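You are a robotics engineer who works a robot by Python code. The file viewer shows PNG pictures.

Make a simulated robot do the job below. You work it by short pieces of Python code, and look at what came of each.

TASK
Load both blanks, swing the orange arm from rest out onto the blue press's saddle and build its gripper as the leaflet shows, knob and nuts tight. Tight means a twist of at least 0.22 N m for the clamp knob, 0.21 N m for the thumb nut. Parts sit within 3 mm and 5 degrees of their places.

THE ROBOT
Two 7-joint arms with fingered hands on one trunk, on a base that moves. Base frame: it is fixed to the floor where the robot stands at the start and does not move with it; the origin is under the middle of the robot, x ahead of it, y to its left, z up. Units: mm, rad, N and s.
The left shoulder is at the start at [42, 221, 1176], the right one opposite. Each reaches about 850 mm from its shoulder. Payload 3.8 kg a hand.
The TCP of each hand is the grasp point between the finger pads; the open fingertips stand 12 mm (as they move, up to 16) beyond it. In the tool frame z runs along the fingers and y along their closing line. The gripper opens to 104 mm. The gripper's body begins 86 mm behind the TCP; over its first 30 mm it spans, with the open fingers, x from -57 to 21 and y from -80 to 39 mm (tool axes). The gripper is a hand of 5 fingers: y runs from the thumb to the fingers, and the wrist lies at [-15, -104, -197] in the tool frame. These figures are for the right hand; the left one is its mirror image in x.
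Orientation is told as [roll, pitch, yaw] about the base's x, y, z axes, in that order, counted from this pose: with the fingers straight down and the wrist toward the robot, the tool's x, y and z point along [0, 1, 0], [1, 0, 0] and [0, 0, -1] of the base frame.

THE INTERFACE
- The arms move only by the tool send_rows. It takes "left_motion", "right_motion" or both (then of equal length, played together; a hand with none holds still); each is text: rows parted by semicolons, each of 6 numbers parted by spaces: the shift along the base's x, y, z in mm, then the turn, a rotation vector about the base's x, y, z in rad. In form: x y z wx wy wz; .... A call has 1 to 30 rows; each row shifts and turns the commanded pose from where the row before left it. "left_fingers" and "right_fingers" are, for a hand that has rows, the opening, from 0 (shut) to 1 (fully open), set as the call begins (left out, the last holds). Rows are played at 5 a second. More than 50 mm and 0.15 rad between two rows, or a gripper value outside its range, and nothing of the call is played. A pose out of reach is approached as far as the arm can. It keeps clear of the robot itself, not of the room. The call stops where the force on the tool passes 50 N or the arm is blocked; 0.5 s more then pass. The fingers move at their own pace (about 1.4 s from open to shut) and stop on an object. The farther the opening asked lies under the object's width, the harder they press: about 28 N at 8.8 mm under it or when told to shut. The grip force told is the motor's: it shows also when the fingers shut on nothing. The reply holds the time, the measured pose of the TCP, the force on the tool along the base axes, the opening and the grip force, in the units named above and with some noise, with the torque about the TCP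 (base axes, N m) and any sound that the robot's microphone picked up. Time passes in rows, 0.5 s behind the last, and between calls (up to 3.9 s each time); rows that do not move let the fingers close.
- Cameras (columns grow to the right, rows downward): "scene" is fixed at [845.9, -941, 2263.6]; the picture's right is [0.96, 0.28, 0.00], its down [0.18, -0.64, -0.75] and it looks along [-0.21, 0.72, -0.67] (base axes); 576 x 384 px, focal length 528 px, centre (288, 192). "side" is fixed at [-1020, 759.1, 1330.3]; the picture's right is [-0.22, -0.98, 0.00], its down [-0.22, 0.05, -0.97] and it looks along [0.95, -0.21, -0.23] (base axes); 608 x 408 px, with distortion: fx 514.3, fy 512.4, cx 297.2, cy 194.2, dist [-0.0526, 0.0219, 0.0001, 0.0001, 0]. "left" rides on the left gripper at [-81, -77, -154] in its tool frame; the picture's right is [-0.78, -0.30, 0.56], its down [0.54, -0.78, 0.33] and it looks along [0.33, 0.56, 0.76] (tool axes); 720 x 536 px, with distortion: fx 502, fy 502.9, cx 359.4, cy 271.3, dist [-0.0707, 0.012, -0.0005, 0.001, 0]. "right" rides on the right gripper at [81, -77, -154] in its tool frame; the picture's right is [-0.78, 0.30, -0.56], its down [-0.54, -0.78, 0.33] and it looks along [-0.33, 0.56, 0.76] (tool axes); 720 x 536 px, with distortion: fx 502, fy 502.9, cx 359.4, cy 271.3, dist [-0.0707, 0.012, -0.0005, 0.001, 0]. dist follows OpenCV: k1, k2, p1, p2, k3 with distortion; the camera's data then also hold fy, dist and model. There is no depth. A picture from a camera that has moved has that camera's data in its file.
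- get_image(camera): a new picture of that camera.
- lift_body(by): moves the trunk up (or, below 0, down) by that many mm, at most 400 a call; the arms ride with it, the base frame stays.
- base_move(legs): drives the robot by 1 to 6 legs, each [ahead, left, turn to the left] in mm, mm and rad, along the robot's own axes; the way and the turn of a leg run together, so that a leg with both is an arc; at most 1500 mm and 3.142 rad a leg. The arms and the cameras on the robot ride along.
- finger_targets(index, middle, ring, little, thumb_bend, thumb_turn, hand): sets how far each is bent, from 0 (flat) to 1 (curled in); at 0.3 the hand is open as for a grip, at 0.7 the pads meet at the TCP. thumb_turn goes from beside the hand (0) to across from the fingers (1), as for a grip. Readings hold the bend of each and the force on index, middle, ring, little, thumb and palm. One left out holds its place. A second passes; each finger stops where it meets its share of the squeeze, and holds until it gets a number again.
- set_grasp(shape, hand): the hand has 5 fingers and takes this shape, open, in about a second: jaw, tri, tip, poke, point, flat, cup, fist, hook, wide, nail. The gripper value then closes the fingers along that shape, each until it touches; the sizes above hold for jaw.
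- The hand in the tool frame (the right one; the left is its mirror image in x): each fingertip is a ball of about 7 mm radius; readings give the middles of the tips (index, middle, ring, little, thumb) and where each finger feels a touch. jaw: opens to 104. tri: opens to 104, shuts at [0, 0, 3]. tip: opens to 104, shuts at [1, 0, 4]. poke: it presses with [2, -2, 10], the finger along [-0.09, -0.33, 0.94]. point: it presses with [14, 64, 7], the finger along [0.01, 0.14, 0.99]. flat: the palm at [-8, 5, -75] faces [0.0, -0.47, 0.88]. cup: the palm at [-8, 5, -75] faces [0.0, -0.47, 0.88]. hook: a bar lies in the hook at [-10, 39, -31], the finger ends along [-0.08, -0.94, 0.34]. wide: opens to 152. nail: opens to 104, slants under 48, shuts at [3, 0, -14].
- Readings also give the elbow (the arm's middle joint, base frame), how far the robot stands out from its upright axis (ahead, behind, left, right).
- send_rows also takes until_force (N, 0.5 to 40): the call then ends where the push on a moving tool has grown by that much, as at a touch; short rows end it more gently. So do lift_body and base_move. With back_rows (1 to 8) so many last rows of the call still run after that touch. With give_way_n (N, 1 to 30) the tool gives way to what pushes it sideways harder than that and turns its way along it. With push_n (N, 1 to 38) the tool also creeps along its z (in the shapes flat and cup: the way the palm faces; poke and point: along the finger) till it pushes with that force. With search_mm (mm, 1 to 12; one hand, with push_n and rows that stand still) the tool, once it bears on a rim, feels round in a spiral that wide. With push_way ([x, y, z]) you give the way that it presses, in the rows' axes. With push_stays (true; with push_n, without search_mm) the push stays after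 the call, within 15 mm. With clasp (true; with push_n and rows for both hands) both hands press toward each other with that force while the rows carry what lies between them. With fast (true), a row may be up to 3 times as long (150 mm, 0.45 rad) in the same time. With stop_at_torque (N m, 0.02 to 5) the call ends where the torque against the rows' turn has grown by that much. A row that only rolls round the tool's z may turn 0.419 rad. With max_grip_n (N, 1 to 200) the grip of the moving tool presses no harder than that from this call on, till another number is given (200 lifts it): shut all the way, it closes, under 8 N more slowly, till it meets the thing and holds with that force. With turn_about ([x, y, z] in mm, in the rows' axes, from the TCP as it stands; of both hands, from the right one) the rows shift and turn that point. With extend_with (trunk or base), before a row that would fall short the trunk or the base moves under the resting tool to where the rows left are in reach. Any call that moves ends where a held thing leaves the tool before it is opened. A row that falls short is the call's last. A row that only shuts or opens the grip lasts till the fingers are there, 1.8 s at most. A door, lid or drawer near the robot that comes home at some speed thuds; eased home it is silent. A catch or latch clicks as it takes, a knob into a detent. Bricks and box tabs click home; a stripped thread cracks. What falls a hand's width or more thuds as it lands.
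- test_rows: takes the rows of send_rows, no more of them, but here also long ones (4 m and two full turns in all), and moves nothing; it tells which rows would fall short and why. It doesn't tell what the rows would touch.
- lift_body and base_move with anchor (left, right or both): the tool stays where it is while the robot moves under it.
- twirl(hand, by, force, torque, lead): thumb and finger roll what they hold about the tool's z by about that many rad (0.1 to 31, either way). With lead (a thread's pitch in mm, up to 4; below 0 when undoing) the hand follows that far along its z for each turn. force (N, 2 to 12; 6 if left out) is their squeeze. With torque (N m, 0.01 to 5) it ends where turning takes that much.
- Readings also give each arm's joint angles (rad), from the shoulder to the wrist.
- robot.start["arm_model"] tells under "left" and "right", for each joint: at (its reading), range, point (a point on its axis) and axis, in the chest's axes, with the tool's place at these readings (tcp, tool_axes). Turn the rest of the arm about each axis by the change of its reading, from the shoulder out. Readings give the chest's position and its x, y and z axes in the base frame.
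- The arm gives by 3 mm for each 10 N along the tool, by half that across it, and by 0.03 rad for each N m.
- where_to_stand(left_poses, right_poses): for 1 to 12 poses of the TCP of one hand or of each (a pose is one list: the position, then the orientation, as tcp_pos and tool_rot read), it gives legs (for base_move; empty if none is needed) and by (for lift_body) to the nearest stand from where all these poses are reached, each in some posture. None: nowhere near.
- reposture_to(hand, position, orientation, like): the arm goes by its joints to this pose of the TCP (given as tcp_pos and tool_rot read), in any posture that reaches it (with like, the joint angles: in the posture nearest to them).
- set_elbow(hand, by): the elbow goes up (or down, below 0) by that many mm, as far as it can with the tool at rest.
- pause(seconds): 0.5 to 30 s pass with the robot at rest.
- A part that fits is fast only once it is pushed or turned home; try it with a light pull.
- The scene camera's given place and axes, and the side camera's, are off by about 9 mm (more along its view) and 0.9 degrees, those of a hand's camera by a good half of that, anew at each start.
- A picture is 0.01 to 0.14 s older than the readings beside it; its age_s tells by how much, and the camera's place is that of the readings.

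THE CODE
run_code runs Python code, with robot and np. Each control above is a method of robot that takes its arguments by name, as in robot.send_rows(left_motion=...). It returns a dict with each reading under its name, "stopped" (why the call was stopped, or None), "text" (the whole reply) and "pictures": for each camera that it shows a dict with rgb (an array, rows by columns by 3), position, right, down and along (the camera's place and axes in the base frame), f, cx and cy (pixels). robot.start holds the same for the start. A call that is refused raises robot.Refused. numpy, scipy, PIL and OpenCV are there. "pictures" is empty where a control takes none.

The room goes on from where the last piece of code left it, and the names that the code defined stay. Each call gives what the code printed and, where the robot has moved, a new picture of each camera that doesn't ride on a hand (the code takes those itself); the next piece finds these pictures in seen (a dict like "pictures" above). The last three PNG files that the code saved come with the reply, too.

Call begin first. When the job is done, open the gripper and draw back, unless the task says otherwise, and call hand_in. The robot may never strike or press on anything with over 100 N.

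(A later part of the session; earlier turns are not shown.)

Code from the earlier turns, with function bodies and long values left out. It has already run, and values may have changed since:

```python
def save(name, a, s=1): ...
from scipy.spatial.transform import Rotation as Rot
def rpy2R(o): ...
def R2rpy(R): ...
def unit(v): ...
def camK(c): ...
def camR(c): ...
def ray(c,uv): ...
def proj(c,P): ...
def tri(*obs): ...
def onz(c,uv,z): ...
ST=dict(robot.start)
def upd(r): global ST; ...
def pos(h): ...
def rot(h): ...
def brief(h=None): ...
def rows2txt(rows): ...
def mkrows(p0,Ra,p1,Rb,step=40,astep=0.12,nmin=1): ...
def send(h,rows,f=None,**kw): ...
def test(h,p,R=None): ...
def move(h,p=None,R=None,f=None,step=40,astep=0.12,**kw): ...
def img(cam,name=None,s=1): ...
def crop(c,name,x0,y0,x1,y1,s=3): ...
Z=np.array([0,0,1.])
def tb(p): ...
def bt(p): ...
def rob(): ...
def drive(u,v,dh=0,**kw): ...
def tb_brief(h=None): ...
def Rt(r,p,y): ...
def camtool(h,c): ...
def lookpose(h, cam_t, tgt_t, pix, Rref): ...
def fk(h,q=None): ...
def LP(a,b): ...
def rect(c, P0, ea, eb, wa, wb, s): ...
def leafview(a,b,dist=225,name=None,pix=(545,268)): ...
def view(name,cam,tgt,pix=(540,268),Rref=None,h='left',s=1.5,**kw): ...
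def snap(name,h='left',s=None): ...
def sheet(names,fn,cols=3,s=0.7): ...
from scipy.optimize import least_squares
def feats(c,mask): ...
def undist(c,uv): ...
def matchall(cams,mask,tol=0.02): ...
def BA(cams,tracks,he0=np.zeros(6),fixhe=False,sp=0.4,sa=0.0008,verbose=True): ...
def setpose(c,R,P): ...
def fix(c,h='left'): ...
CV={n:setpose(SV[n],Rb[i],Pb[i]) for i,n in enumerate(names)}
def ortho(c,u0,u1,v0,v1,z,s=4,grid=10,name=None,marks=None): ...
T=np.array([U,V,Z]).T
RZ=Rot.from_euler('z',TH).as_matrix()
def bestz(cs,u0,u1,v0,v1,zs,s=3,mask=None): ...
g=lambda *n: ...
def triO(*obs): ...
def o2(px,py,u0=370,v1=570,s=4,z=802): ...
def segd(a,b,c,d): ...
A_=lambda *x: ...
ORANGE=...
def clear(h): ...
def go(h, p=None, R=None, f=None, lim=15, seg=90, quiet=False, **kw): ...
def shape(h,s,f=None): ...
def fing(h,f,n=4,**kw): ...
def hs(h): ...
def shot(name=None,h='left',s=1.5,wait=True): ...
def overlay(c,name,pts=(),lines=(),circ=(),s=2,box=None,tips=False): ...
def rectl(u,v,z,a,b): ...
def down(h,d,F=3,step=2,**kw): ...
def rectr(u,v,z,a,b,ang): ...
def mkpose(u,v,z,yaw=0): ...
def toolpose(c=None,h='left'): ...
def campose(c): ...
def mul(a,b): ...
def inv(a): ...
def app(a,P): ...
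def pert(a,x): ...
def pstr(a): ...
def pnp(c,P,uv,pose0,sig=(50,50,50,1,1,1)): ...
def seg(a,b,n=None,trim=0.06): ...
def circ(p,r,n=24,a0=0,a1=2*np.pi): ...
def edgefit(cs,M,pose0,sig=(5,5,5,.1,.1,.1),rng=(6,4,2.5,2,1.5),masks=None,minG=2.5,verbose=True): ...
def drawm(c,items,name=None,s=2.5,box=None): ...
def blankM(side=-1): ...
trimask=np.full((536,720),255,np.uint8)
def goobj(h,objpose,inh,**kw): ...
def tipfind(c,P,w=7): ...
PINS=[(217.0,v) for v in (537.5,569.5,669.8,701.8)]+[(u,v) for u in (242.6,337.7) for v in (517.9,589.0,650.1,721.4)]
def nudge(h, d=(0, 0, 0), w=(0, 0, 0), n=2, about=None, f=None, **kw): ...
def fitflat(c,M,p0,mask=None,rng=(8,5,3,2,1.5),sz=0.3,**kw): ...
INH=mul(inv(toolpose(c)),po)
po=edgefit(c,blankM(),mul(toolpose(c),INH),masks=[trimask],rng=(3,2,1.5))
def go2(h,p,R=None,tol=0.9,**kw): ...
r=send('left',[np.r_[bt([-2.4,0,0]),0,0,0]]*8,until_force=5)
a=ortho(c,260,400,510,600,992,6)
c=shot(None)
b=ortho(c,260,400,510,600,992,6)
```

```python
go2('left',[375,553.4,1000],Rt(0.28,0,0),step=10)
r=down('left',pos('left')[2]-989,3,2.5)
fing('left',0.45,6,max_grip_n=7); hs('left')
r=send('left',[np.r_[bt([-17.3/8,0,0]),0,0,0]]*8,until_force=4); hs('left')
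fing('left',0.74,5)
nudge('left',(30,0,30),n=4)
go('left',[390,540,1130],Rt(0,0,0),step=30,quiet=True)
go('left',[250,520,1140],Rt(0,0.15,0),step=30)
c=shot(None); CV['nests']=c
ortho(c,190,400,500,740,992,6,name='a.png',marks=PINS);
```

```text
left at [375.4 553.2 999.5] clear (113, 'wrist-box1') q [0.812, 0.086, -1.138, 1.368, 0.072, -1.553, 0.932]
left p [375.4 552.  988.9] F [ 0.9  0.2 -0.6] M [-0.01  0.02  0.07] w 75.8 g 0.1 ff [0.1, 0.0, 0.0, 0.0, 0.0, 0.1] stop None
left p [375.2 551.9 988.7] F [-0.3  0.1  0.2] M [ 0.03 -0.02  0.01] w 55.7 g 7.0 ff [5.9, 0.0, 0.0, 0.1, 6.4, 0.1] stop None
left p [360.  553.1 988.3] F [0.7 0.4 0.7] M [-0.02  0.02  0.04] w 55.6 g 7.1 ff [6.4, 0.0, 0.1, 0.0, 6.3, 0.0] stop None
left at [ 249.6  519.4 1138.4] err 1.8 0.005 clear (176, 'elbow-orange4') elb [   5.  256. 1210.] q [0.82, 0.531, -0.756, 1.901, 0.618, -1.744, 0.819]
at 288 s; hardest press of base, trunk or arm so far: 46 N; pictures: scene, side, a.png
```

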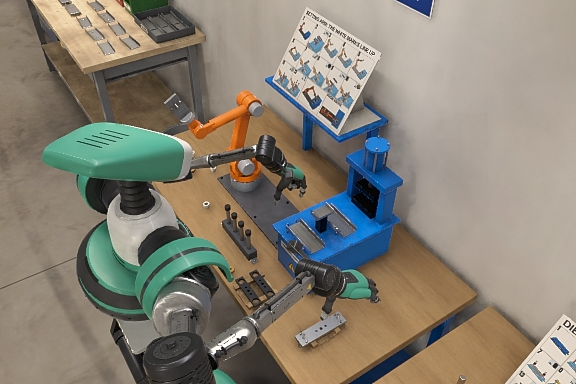

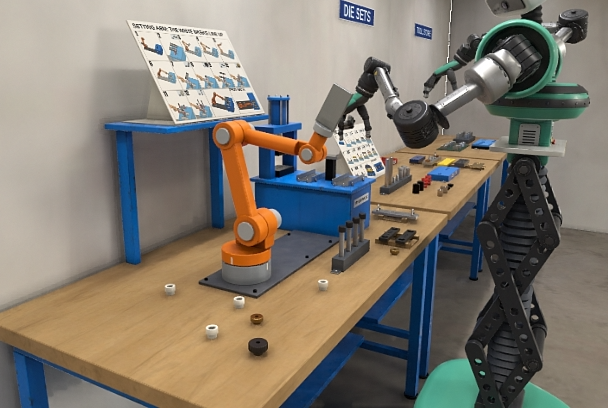

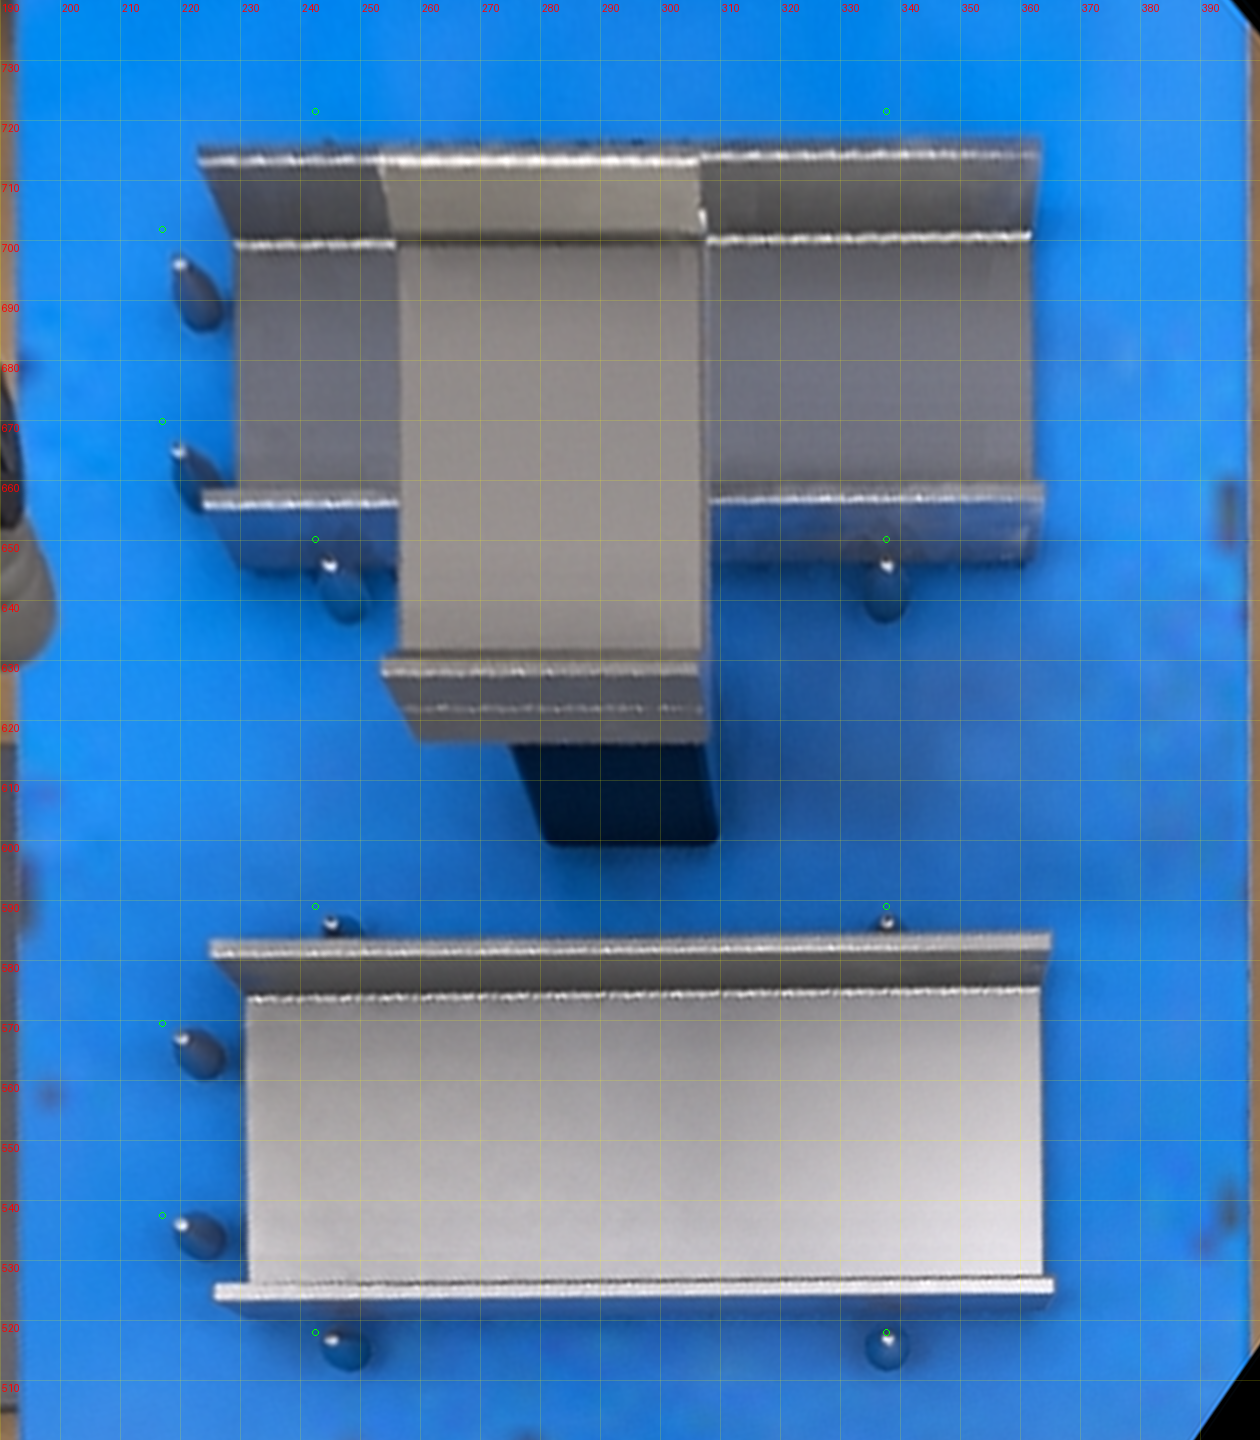

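```python
def reloc(c,pts=None,z=984.7,w=4,verbose=True):
    P=[];Q=[]
    for p in (pts or PINS):
        x,y=proj(c,bt((*p,z)))[0]
        if 8<x<712 and 8<y<528:
            q=tipfind(c,(*p,z),w); pk=c['rgb'][int(round(q[1])),int(round(q[0])),0]
            if pk>150 and np.hypot(q[0]-x,q[1]-y)<3.2: P.append((*p,z));Q.append(q)
    I=(np.eye(3),np.zeros(3)); cen=np.mean(P,0); P0=np.array(P)-cen
    f=lambda x:np.r_[(proj(c,bt(app(pert((np.eye(3),cen),x),P0)))-Q).ravel()/0.3,x/[.8,.8,.8,.002,.002,.002]]
    r=least_squares(f,np.zeros(6),loss='soft_l1',x_scale=[1,1,1,.01,.01,.01])
    if verbose: print('reloc',len(P),r.x.round(3),(r.fun[:-6]*0.3).round(1))
    D=mul(pert((np.eye(3),cen),r.x),(np.eye(3),-cen)); cp=mul(inv(D),campose(c))
    return setpose(c,T@cp[0],bt(cp[1]))
c2=reloc(c,[p for p in PINS if p[1]<702])
for v in (553.5,685.8): fitflat(c2,blankM(),mkpose(293,v,974.5),sz=1,rng=(4,3,2,1.5))
go('left',[390,540,1130],Rt(0,0,0),step=30,quiet=True)
go('left',[385,553.5,1025],Rt(0.28,0,0),step=20,quiet=True)
go2('left',[360,553.5,1002],Rt(0.28,0,0),step=8)
r=down('left',pos('left')[2]-989,3,2.5)
fing('left',0.45,6,max_grip_n=7); hs('left')
ca=shot(None)
r=send('left',[np.r_[bt([-2.6/3,0,0]),0,0,0]]*3,until_force=4); hs('left')
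cb=shot(None)
save('a.png',np.hstack([ortho(x,320,390,510,600,992,10,grid=5) for x in (ca,cb)]))
```

```text
reloc 8 [ 0.305  0.093 -0.377  0.001 -0.     0.002] [-0.   0.1 -0.3 -0.   0.2 -0.3  0.   0.  -0.  -0.   0.   0.1  0.1 -0.  -0.   0. ]
fit pos [295.03 553.71 974.18] rpy(deg) [-0.03 -0.02  0.43] n 295 / 302 med 0.27
fit pos [293.74 684.48 975.42] rpy(deg) [ 0.   -0.01  0.48] n 240 / 302 med 0.37
left at [ 359.7  554.3 1003.3] clear (105, 'wrist-box1') q [0.86, 0.157, -1.194, 1.421, 0.152, -1.55, 0.972]
left p [359.8 552.3 987.6] F [-0.1  0.7  0.7] M [-0.01  0.   -0.01] w 78.0 g 0.0 ff [0.1, 0.0, 0.0, 0.0, 0.0, 0.1] stop None
left p [359.7 552.4 987.7] F [-0.3 -0.1 -0.2] M [-0.01 -0.01  0.01] w 55.4 g 6.4 ff [6.5, 0.1, 0.1, 0.0, 6.3, 0.1] stop None
left p [356.9 553.3 987.3] F [0.6 1.3 0.4] M [-0.01  0.03 -0.01] w 55.4 g 6.9 ff [6.2, 0.0, 0.0, 0.0, 6.4, 0.0] stop None
at 300 s; hardest press of base, trunk or arm so far: 46 N; pictures: scene, side, a.png
```

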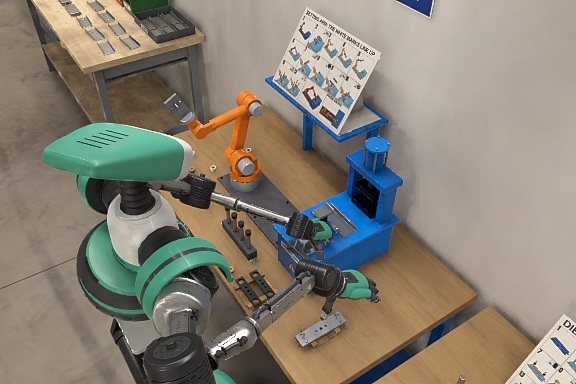

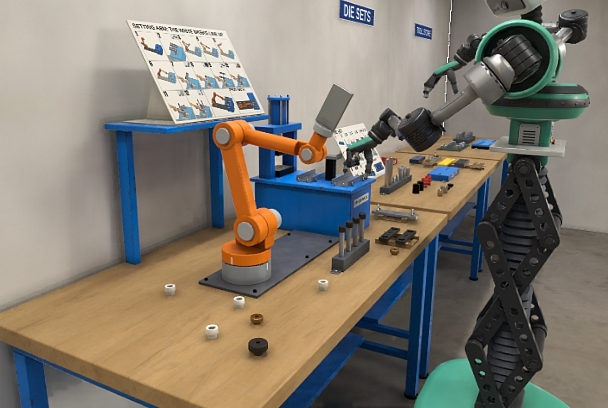

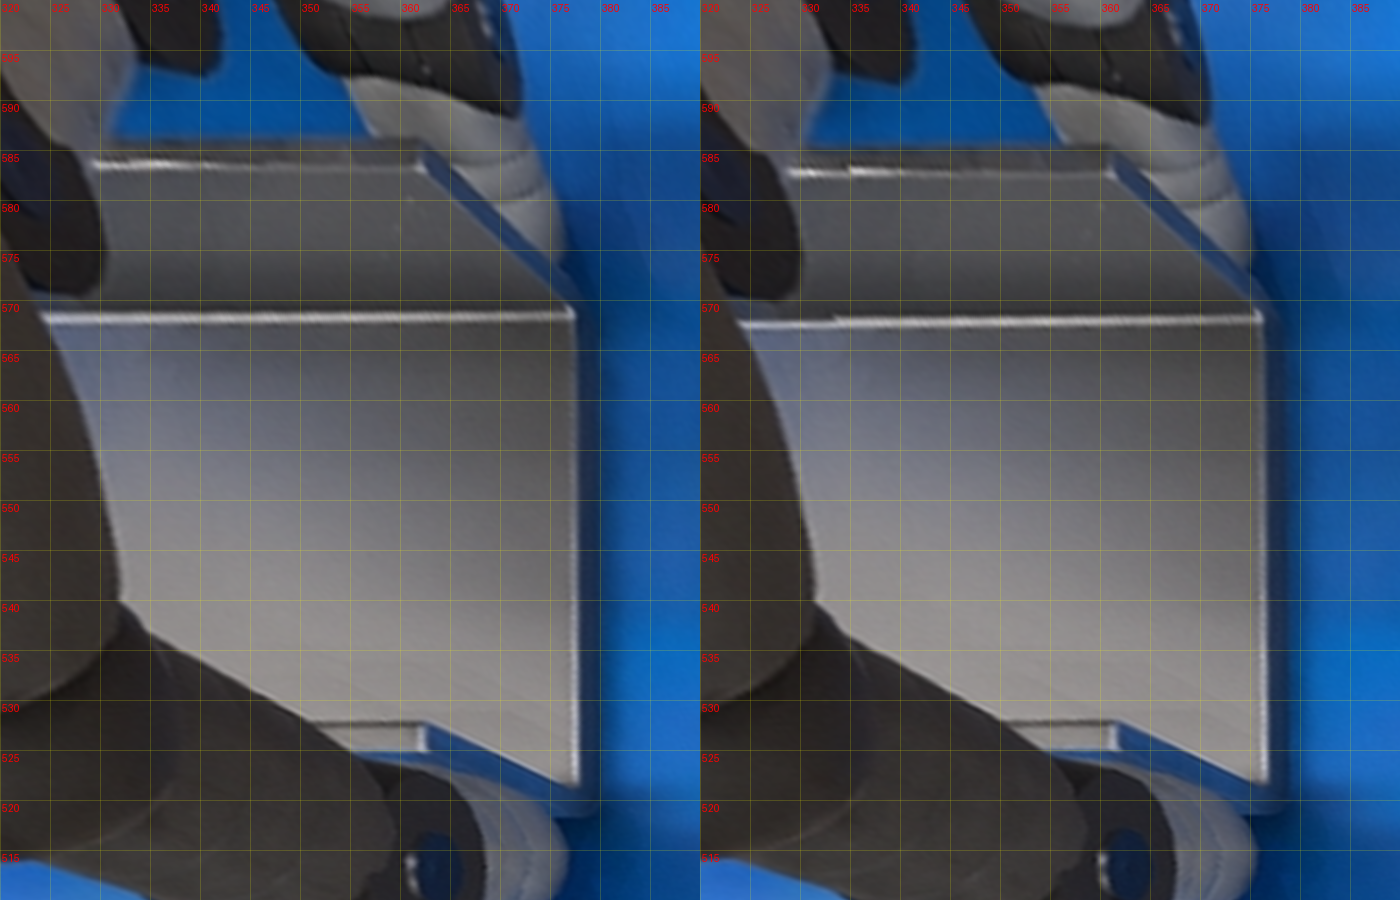

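```python
r=send('left',[np.r_[bt([-0.7,0,0]),0,0,0]]*7,until_force=2.5); hs('left')
nudge('left',(1.2,0,0)); hs('left')
fing('left',0.74,5)
nudge('left',(30,0,30),n=4)
go('left',[390,540,1130],Rt(0,0,0),step=30,quiet=True)
go('left',[200,570,1140],Rt(0,0.2,0),step=30)
c=shot(None); c2=reloc(c,[p for p in PINS if p[1]<702]); CV['nests']=c2
for v in (553.5,685.8): fitflat(c2,blankM(),mkpose(292,v,975),sz=1,rng=(4,3,2,1.5))
ortho(c2,190,400,500,740,977.5,6,name='a.png',marks=[(*p,4) for p in PINS]);
```

```text
left p [355.6 553.1 988.1] F [ 1.7  0.7 -0.5] M [-0.01 -0.03  0.02] w 55.4 g 7.3 ff [6.2, 0.0, 0.0, 0.0, 6.4, 0.1] stop stopped in row 7 (left hand): the force on the tool changed by as much as was asked; the commanded pose now lies on the row's line, as far along as the tool got
left p [356.2 553.1 988. ] F [0.6 0.5 0.2] M [-0.04 -0.    0.05] w 55.4 g 6.8 ff [6.7, 0.0, 0.1, 0.1, 6.1, 0.0] stop None
left at [ 393.5  540.1 1132.9] err 4.6 0.009 clear (206, 'wrist-box1') elb [ 112.  292. 1206.] q [0.922, 0.18, -0.977, 1.684, 0.337, -1.688, 0.984]
left at [ 199.   568.2 1140.6] err 2.2 0.008 clear (166, 'elbow-orange4') elb [   3.  265. 1225.] q [0.892, 0.543, -0.695, 1.674, 0.691, -1.688, 0.641]
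reloc 8 [ 0.003  0.449  0.003 -0.    -0.001  0.003] [-0.2 -0.2 -0.1  0.   0.1 -0.1 -0.1 -0.1  0.2  0.   0.1  0.  -0.2  0.1  0.1  0.2]
fit pos [291.21 554.38 973.76] rpy(deg) [0.02 0.   0.34] n 242 / 302 med 0.26
fit pos [293.52 684.91 975.  ] rpy(deg) [-0.05 -0.    0.69] n 237 / 302 med 0.29
at 311 s; hardest press of base, trunk or arm so far: 46 N; pictures: scene, side, a.png
```

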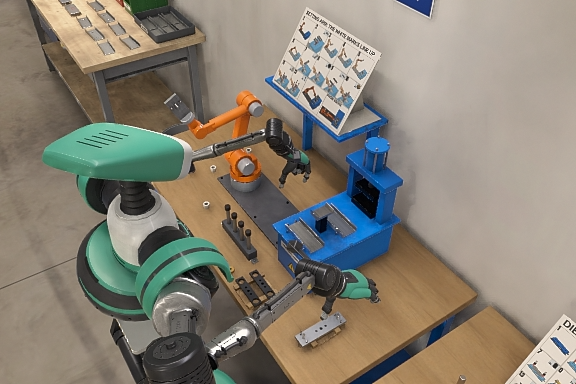

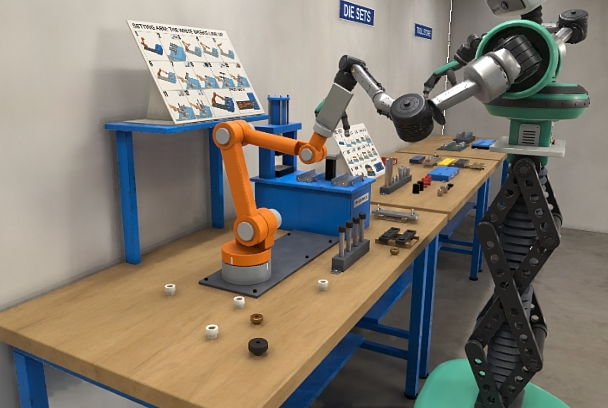

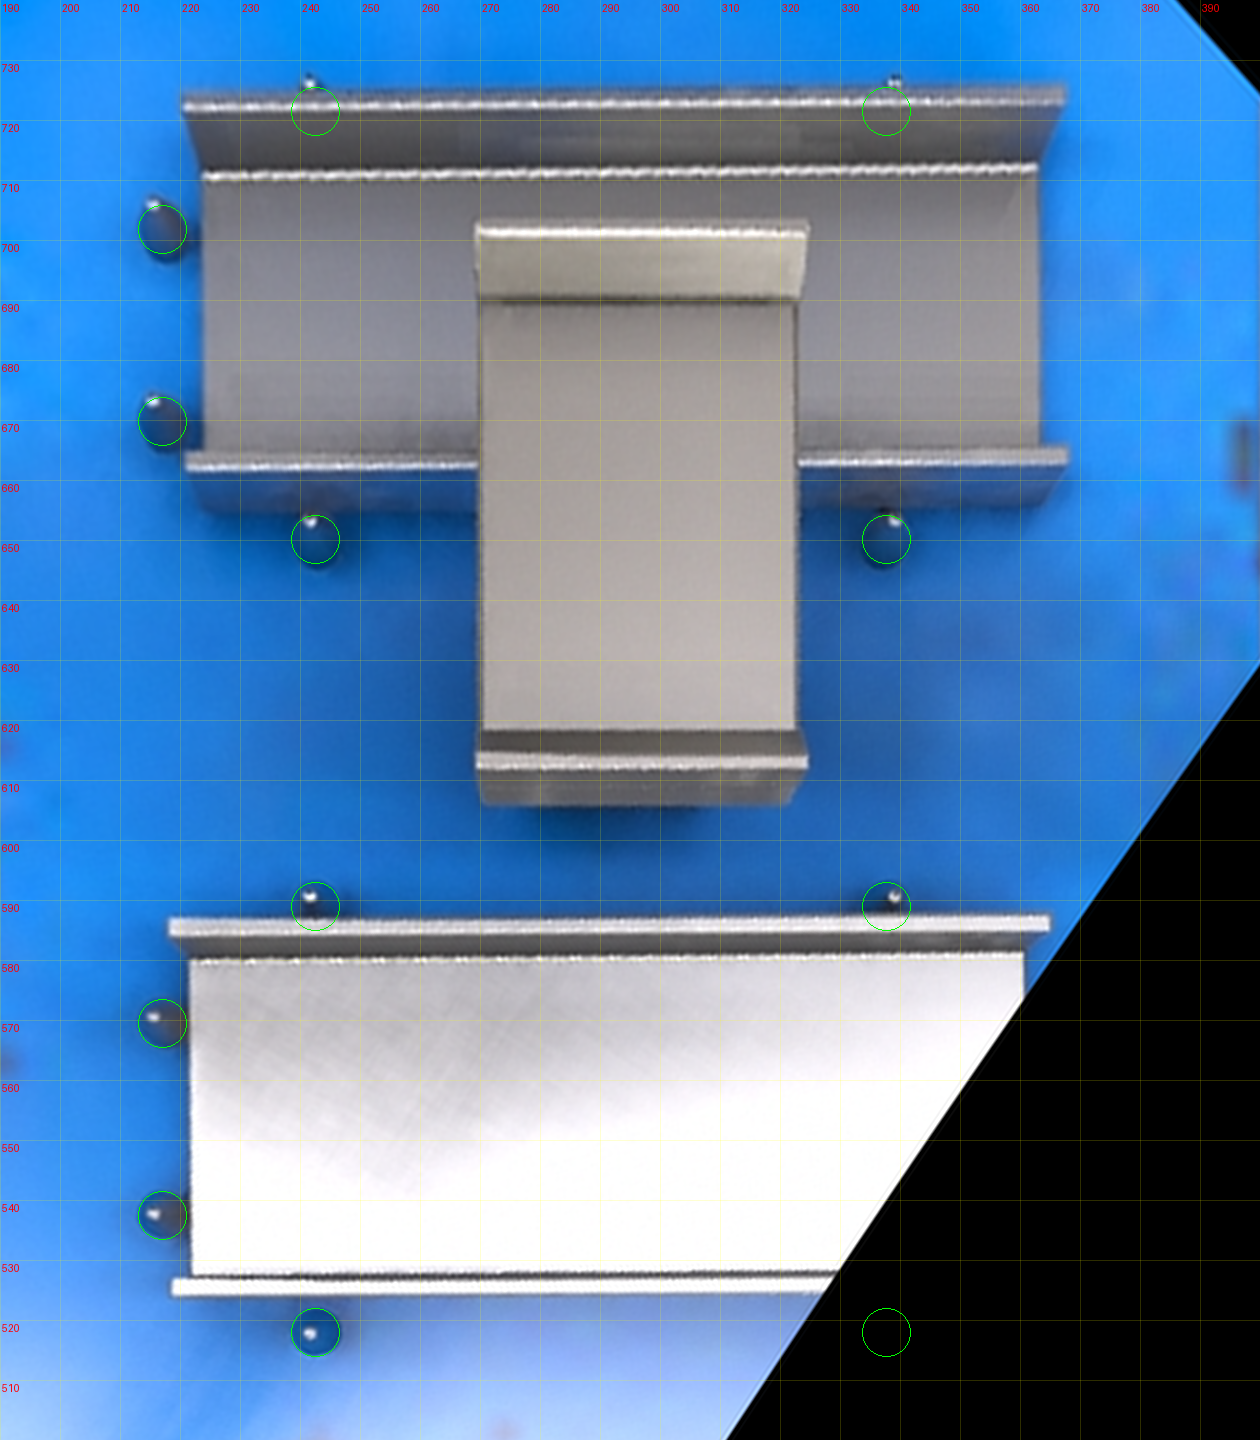

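```python
shape('left','fist')
go('left',[200,450,1200],Rt(0,0,0),step=30,quiet=True)
drive(430,-20)
def look(name,cam,tgt,pix=(540,268),Rref=None,h='left',s=1.5):
    p,R=lookpose(h,cam,tgt,pix,Rt(0,0,0) if Rref is None else Rref)
    print(name,'tcp',tb(p).round(),R2rpy(RZ.T@R))
    go(h,tb(p),R,step=30); c=shot(None,h); CV[name]=c
    if s: save(name+'.png',c['rgb'],s)
    return c
c=look('o1',[220,380,1420],[-240,520,1130],pix=(545,268),Rref=Rt(0,-0.5,0.9))
c=look('o2',[230,480,1260],[-240,520,1150],pix=(545,268),Rref=Rt(0,-0.9,1.0))
```

```text
drive (array([425.819, -15.723]), np.float64(0.004661331148775649)) None
o1 tcp [  46.  358. 1346.] [ 0.189 -0.566  1.028]
left at [  45.8  357.8 1345.3] err 1.3 0.005 clear (303, 'elbow-orange4') elb [ -32.   77. 1524.] q [2.765, 1.0, -2.531, 2.344, 1.038, -2.016, 1.887]
o2 tcp [  51.  422. 1233.] [ 0.16  -0.892  1.295]
left at [  51.3  375.9 1317.9] err 97.1 0.319 clear (304, 'elbow-orange4') elb [  -2.  115. 1539.] q [2.621, 0.848, -2.553, 2.276, 1.037, -2.014, 2.063]
at 324 s; hardest press of base, trunk or arm so far: 46 N; pictures: scene, side, o1.png, o2.png
```

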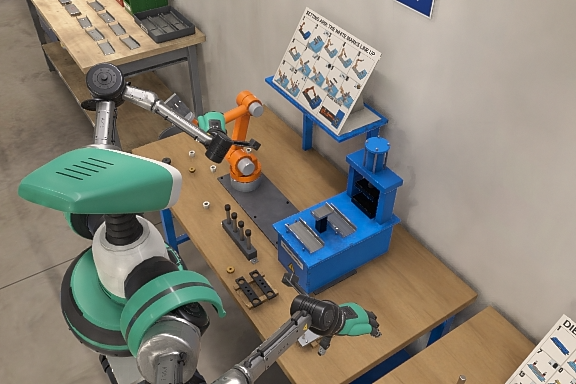

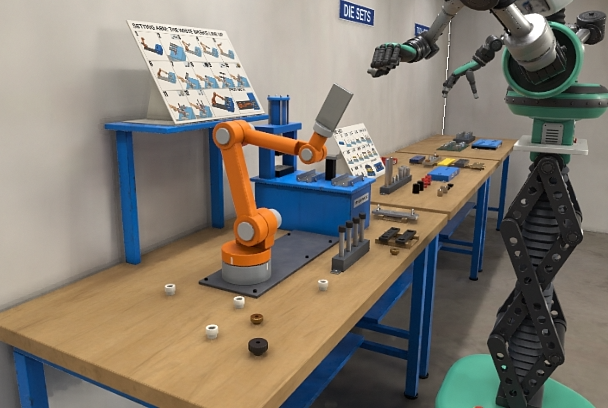

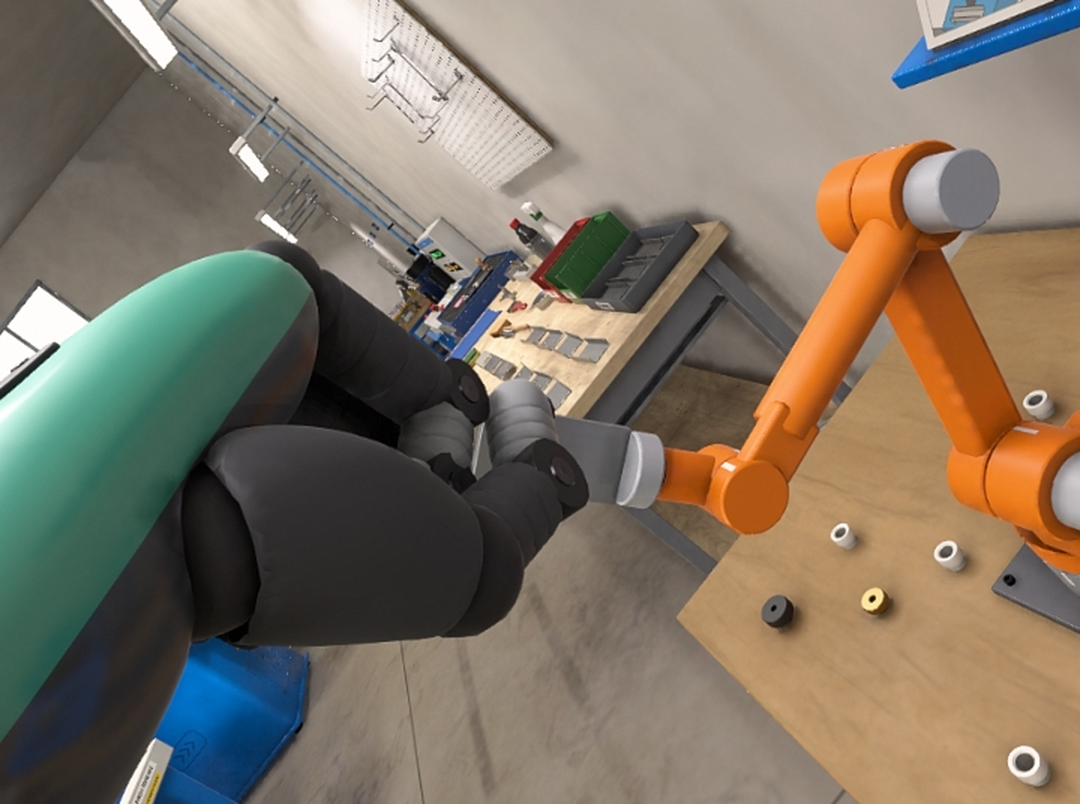

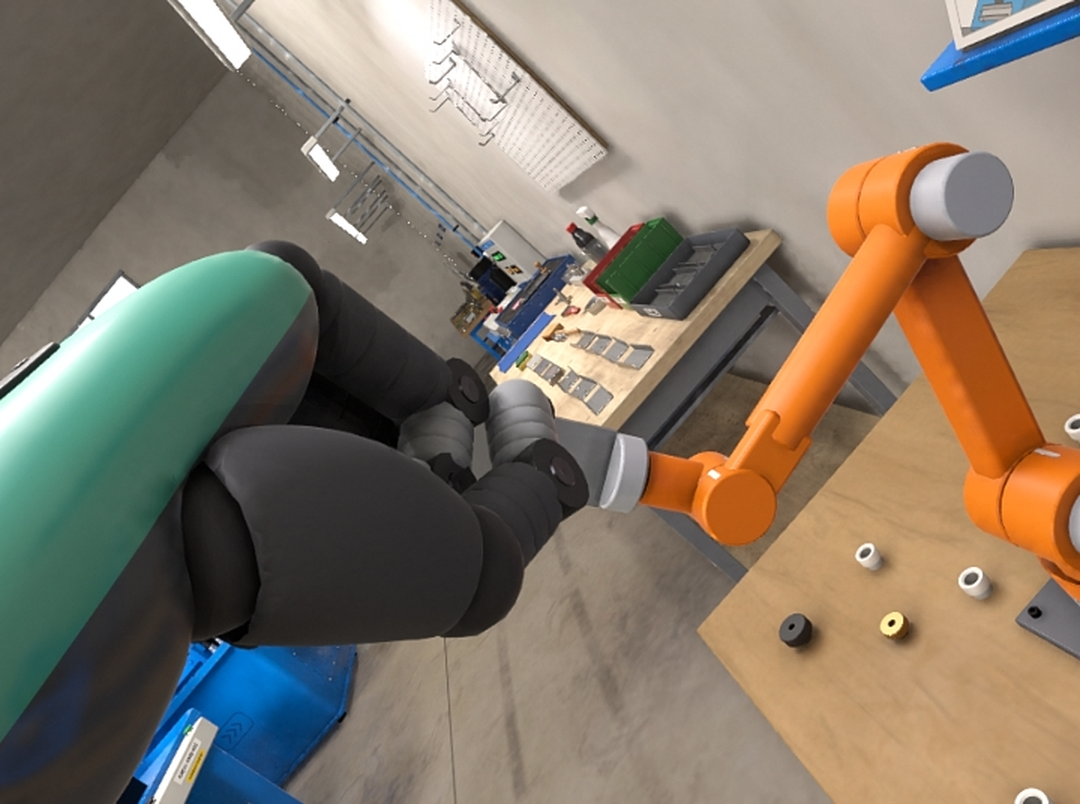

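```python
p0=pos('left')
r=send('left',[np.zeros(6)]); print(r['text'][-600:]); print(pos('left')-p0)
r=move('left',bt([60,358,1345]),Rt(0.15,-0.5,0.9)); print(r['text'][-400:]); tb_brief('left'); print(R2rpy(RZ.T@rot('left')))
```

```text
ertips: [[6.5, 57.9, 2.9], [-11.2, 58.9, 3.7], [-28.5, 59.0, 0.3], [-43.0, 57.8, -19.6], [0.5, -59.0, 2.5]]
right_joint angles: [0.82, 2.265, -0.73, 2.443, 1.74, -0.752, 0.476]
right_elbow: [590.6, -668.5, 1504.2]
left joints allow a turn about the tool's z of: [4.014, 0.0]
trunk travel left (down, up): [-441.0, 15.0]
robot x, y, heading: [310.7, -291.1, 0.859]
stands out: [430.0, 381.0, 506.0, 533.0]
chest position: [291.4, -315.9, 1370.8]
chest axes: [[0.6539, 0.7566, -0.0009], [-0.7566, 0.6539, -0.0001], [0.0005, 0.0007, 1.0]]
hardest press of base, trunk or arm so far: 46 N
stops so far: 1
[-0.5 -0.2  0.1]
, -668.7, 1503.2]
left joints allow a turn about the tool's z of: [3.84, -0.524]
trunk travel left (down, up): [-441.0, 15.0]
robot x, y, heading: [310.7, -291.1, 0.859]
stands out: [411.0, 381.0, 555.0, 533.0]
chest position: [292.0, -315.9, 1368.6]
chest axes: [[0.654, 0.7565, -0.0012], [-0.7565, 0.654, 0.0], [0.0008, 0.0009, 1.0]]
hardest press of base, trunk or arm so far: 46 N
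stops so far: 1
left p [  60.106  358.254 1343.5  ] F [ 0.489 -0.105 -0.4  ] M [ 0.015  0.013 -0.03 ] w 0.0 g 0.1 elb [ -56.543   64.931 1488.2  ] q [2.735, 1.161, -2.41, 2.412, 0.963, -1.983, 1.738] stop None
[ 0.146 -0.502  0.901]
at 325 s; hardest press of base, trunk or arm so far: 46 N; pictures: scene, side
```

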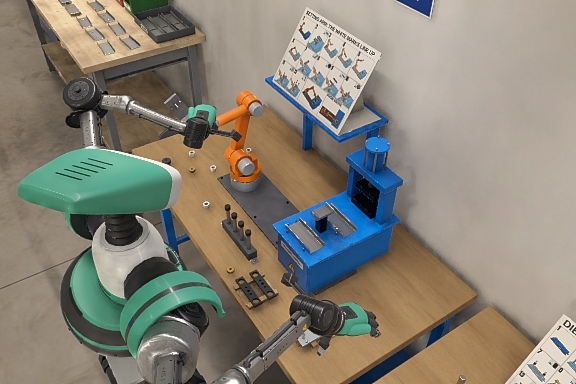

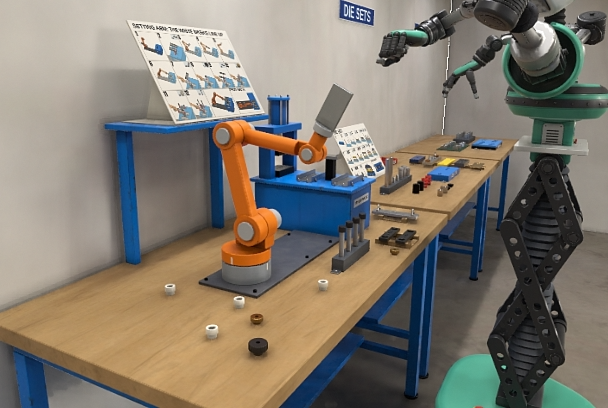

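```python
go('left',[0,380,1440],Rt(0.1,-0.3,0.5),step=30)
c=look('o3',[-130,400,1600],[-230,520,1150],pix=(545,268),Rref=Rt(0,-0.1,0.4))
c=look('o4',[-130,200,1500],[-230,480,1150],pix=(545,268),Rref=Rt(0,-0.3,0.4))
```

```text
left at [   2.3  379.6 1440.4] err 2.3 0.004 clear (271, 'elbow-orange4') elb [ -83.   25. 1414.] q [2.597, 1.489, -1.871, 2.107, 1.129, -1.721, 0.867]
o3 tcp [-235.  416. 1442.] [0.047 0.116 0.437]
left at [-235.4  414.5 1441.4] err 2.0 0.006 clear (211, 'wrist-orange4') elb [ -42.  106. 1484.] q [2.414, 1.08, -1.918, 0.656, 1.471, -1.583, -0.112]
o4 tcp [-238.  283. 1367.] [-0.062 -0.266  0.366]
left at [-240.2  283.7 1367.7] err 2.3 0.005 clear (174, 'wrist-orange4') elb [ -73.  -52. 1295.] q [2.599, 1.99, -1.684, 1.644, 1.297, -1.508, -0.075]
at 334 s; hardest press of base, trunk or arm so far: 46 N; pictures: scene, side, o3.png, o4.png
```

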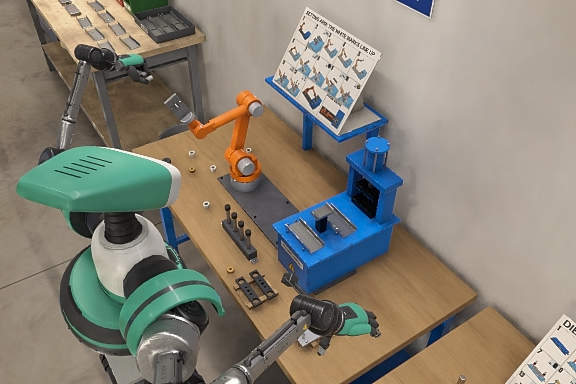

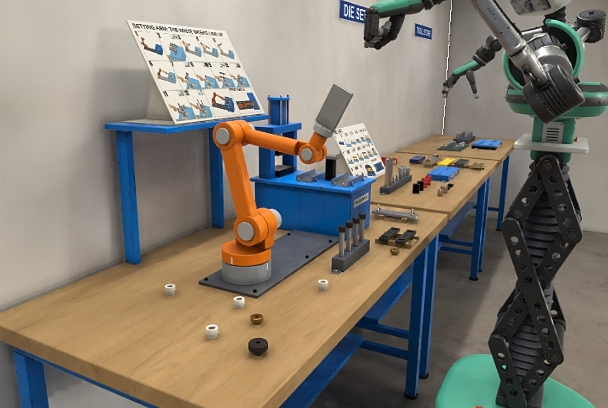

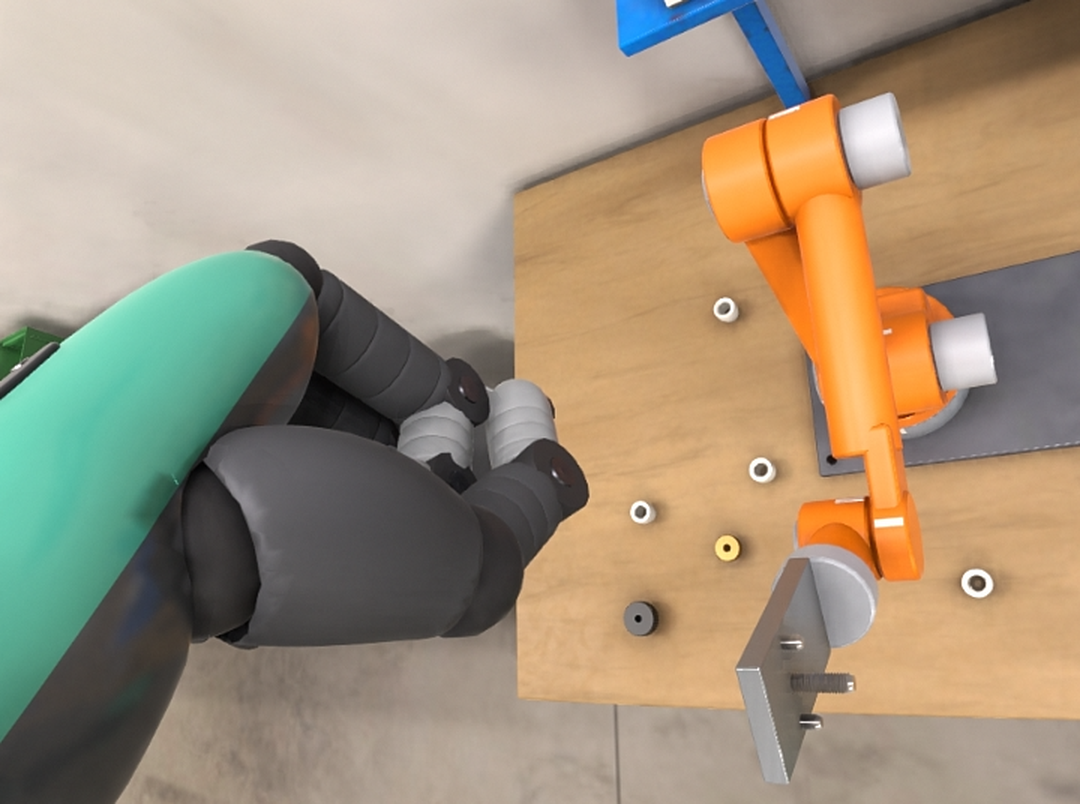

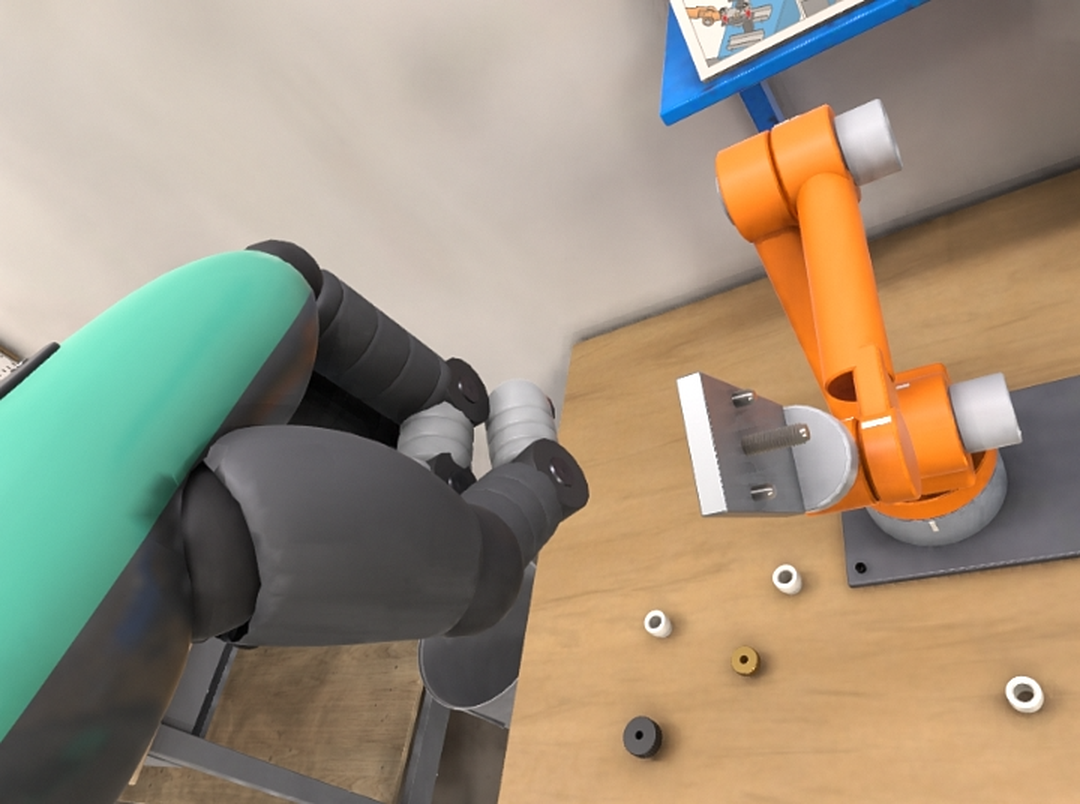

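```python
def t15(**kw):
    P,e=tri(*[(CV[k],((x+.5)/1.5-.5,(y+.5)/1.5-.5)) for k,(x,y) in kw.items()]); return tb(P),e
F={}
F['A']=t15(o3=(738,668),o4=(678,379),v1=(695,627))
F['B']=t15(o3=(756,669),o4=(698,374),v1=(708,628))
F['C']=t15(o3=(789,783),o4=(725,512),v1=(750,727))
F['D']=t15(o3=(766,782),o4=(703,515),v1=(735,724))
F['studtip']=t15(o3=(853,683),o4=(805,433),v1=(815,641))
F['studbase']=t15(o3=(795,683),o4=(745,442),v1=(767,637))
F['dw1']=t15(o3=(801,644),o4=(750,397),v1=(768,602))
F['dw2']=t15(o3=(820,722),o4=(772,492),v1=(794,673))
F['elbcap']=t15(o1=(967,188),o2=(977,193),v1=(945,40),o3=(901,135),o4=(892,134))
F['wrdisc']=t15(o1=(754,499),o2=(739,508),v1=(964,477),o3=(914,540))
F['shcap']=t15(v2=(329,677),w1=(489,148),o3=(991,348),o4=(1013,407))
F['wmarkF']=t15(o1=(729,466),o3=(889,522),o4=(876,423),v1=(926,468))
F['wmarkH']=t15(o3=(849,501),v1=(895,442))
F['shmarkB']=t15(o1=(1026,429),o2=(1047,452),v1=(998,233))
F['elmark']=t15(o3=(784,114),v1=(815,30))
F['basemark']=t15(w2=(532,210),w3=(652,47),o4=(934,526))
F['bush1']=t15(o3=(978,582),o4=(1024,691),o1=(1027,763),w2=(620,443),w3=(874,287),w1=(548,533))
F['bush2']=t15(o3=(762,469),o4=(786,576),o1=(946,551),w3=(442,254),w1=(356,402))
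F['bush3']=t15(o3=(641,511),o4=(655,620),o1=(841,532),v1=(783,420))
F['bush4']=t15(o3=(724,309),o1=(1036,401),w3=(396,60))
F['nut2']=t15(o3=(727,548),o4=(744,659),o1=(872,599),w3=(393,416))
F['knob']=t15(o3=(638,618),o4=(640,735),o1=(774,609))
for k,v in F.items(): print(k,v[0].round(1),v[1])
```

```text
A [-229.9  375.  1310.9] [1.2, 0.3, 1.0]
B [-222.9  375.  1310.7] [0.9, 0.7, 0.9]
C [-221.7  332.1 1288.1] [1.3, 0.4, 1.0]
D [-229.6  332.  1288.5] [1.1, 0.2, 1.0]
studtip [-198.   367.6 1273.6] [1.1, 0.6, 1.0]
studbase [-219.4  367.4 1276.6] [1.1, 0.5, 1.0]
dw1 [-214.4  382.8 1282.1] [1.0, 0.4, 0.6]
dw2 [-214.1  351.4 1265.3] [1.4, 0.7, 1.3]
elbcap [-156.6  650.1 1181.5] [0.9, 0.9, 3.3, 1.0, 1.5]
wrdisc [-185.3  432.4 1149.9] [0.8, 0.8, 0.4, 0.9]
shcap [-136.7  585.5  955.2] [4.8, 4.3, 2.7, 1.6]
wmarkF [-193.4  438.7 1172.7] [0.5, 1.0, 0.3, 1.5]
wmarkH [-212.7  452.8 1166.3] [0.6, 0.6]
shmarkB [-212.8  606.9  984. ] [1.0, 0.4, 1.1]
elmark [-211.9  668.9 1211.4] [0.2, 0.2]
basemark [-220.8  555.1  847.8] [0.2, 0.8, 0.9]
bush1 [-180.2  416.8  818.3] [1.7, 1.2, 1.3, 0.9, 0.9, 2.4]
bush2 [-365.9  541.8  819.7] [1.8, 1.3, 1.2, 1.2, 2.6]
bush3 [-508.9  512.   819.3] [1.1, 1.1, 0.9, 2.8]
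bush4 [-391.8  731.   818.2] [0.1, 0.9, 0.8]
nut2 [-412.   464.3  813.6] [0.8, 1.0, 0.2, 1.4]
knob [-516.6  394.2  819.6] [1.0, 1.1, 0.5]
at 334 s; hardest press of base, trunk or arm so far: 46 N; pictures: none, as the robot has not moved
```

```python
OA=dict(u0=-220.8,v0=619.6,r=33.6,z=955.,L2=235.4,L3=220.)
Q=np.radians([-90,105.8,-114.1,70.5,-90.])  # swing, upper arm elevation, elbow bend, wrist bend, roll
QT=np.radians([0,55,-77,22,0])
def oafk(q,OA=OA):
    f=np.array([np.cos(q[0]),np.sin(q[0]),0]); l=np.array([-f[1],f[0],0]); b=np.array([OA['u0'],OA['v0'],0.])
    d=lambda a:f*np.cos(a)+Z*np.sin(a)
    S=b+f*OA['r']+Z*OA['z']; E=S+OA['L2']*d(q[1]); W=E+OA['L3']*d(q[1]+q[2]); a=d(q[1]+q[2]+q[3])
    Rh=Rot.from_rotvec(a*q[4]).as_matrix()@np.array([a,l,np.cross(a,l)]).T
    return dict(S=S,E=E,W=W,f=f,l=l,a=a,H=(Rh,W),b=b)
def setorange(q):
    global ORANGE
    k=oafk(q); l=k['l']
    ORANGE=[(k['b']+Z*800,k['b']+Z*950,85),(k['S']-l*18,k['E']-l*18,35),(k['E']-l*40,k['E']+l*60,36),(k['E']+l*18,k['W']+l*10,26),(k['W'],k['W']+k['a']*160,27)]
PL0,PL1,PW,PT=72.,169.2,24.2,7.5
def plateM():
    m=[seg((PL0,y,z),(PL1,y,z),30) for y in(-PW,PW) for z in (0,-PT)]+[seg((PL1,-PW,z),(PL1,PW,z),16) for z in(0,-PT)]+[seg((PL1,y,0),(PL1,y,-PT),3,0.25) for y in(-PW,PW)]
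    return np.vstack(m)
k=oafk(Q); print(app(k['H'],[(PL1,PW,0),(PL1,-PW,0),(141,0,24)]),F['B'][0],F['C'][0],F['studtip'][0])
setorange(Q)
go('left',[-240,250,1440],Rt(0,-0.2,0),step=30)
drive(130,20,anchor='left'); tb_brief('left'); print(clear('left'))
shape('left','tip',0.35)
def Ryz(y,z):
    y=unit(y); z=unit(np.array(z,float)-y*(y@np.array(z,float))); return T@np.array([np.cross(y,z),y,z]).T
k=oafk(Q); gp=app(k['H'],[(157,0,-PT/2)])[0]; Rg=Ryz(k['l'],-k['a']); print(gp,R2rpy(RZ.T@Rg))
pre=gp+k['a']*90
print(test('left',bt(pre),Rg))
```

```text
[[-220.8    332.08  1288.132]
 [-220.8    374.893 1310.705]
 [-196.8    366.639 1274.474]] [-222.854  375.044 1310.677] [-221.677  332.075 1288.09 ] [-198.044  367.59  1273.557]
left at [-241.2  250.8 1440.5] err 1.6 0.003 clear (277, 'wrist-orange4') elb [ -86.  -18. 1363.] q [2.604, 1.735, -1.511, 1.281, 1.473, -1.799, -0.466]
drive (array([130.142,  20.641]), np.float64(0.0036613311487756484)) None
left p [-241.558  250.439 1441.   ] F [-0.423  0.029  0.8  ] M [-0.007  0.008 -0.01 ] w 0.0 g 0.0 elb [-379.432   -4.349 1331.   ] q [2.608, 1.857, -1.386, 2.323, 1.791, -1.874, 0.494] stop None
(260, 'upper-orange4')
[-224.55   359.176 1288.627] [ 0.485  0.    -1.571]
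every row is in reach
left fingertips at the last pose, as now bent (base frame): [[59.0, 371.0, 1364.0], [26.0, 379.0, 1414.0], [31.0, 388.0, 1428.0], [35.0, 394.0, 1439.0], [20.0, 404.0, 1365.0]]
at 345 s; hardest press of base, trunk or arm so far: 46 N; pictures: scene, side
```

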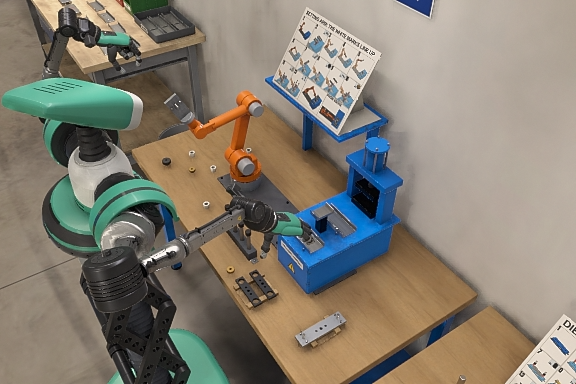

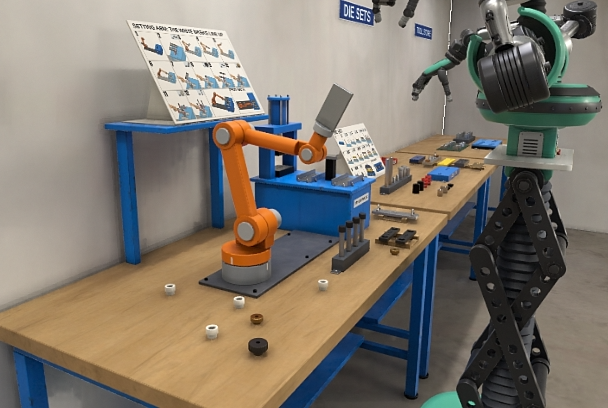

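```python
go('left',pre+[0,0,40],Rg,step=25)
go('left',gp+k['a']*60,Rg,step=15)
c=shot(None)
def fitH(cs,H0,rng=(8,5,3,2,1.5),masks=None,sig=(4,4,4,.03,.03,.03)): return edgefit(cs,plateM(),H0,sig=sig,rng=rng,masks=masks)
drawm(c,[(plateM(),k['H'])],'a.png',s=2);
```

```text
left at [-224.8  318.2 1408.3] err 1.1 0.007 clear (210, 'wrist-orange4') elb [-384.   16. 1358.] q [2.485, 1.747, -1.682, 2.004, 2.267, -1.669, -1.175]
left at [-224.   329.9 1341.8] err 1.4 0.005 clear (147, 'wrist-orange4') elb [-380.   -6. 1324.] q [2.431, 1.874, -1.791, 2.108, 2.173, -1.567, -1.269]
at 352 s; hardest press of base, trunk or arm so far: 46 N; pictures: scene, side, a.png
```

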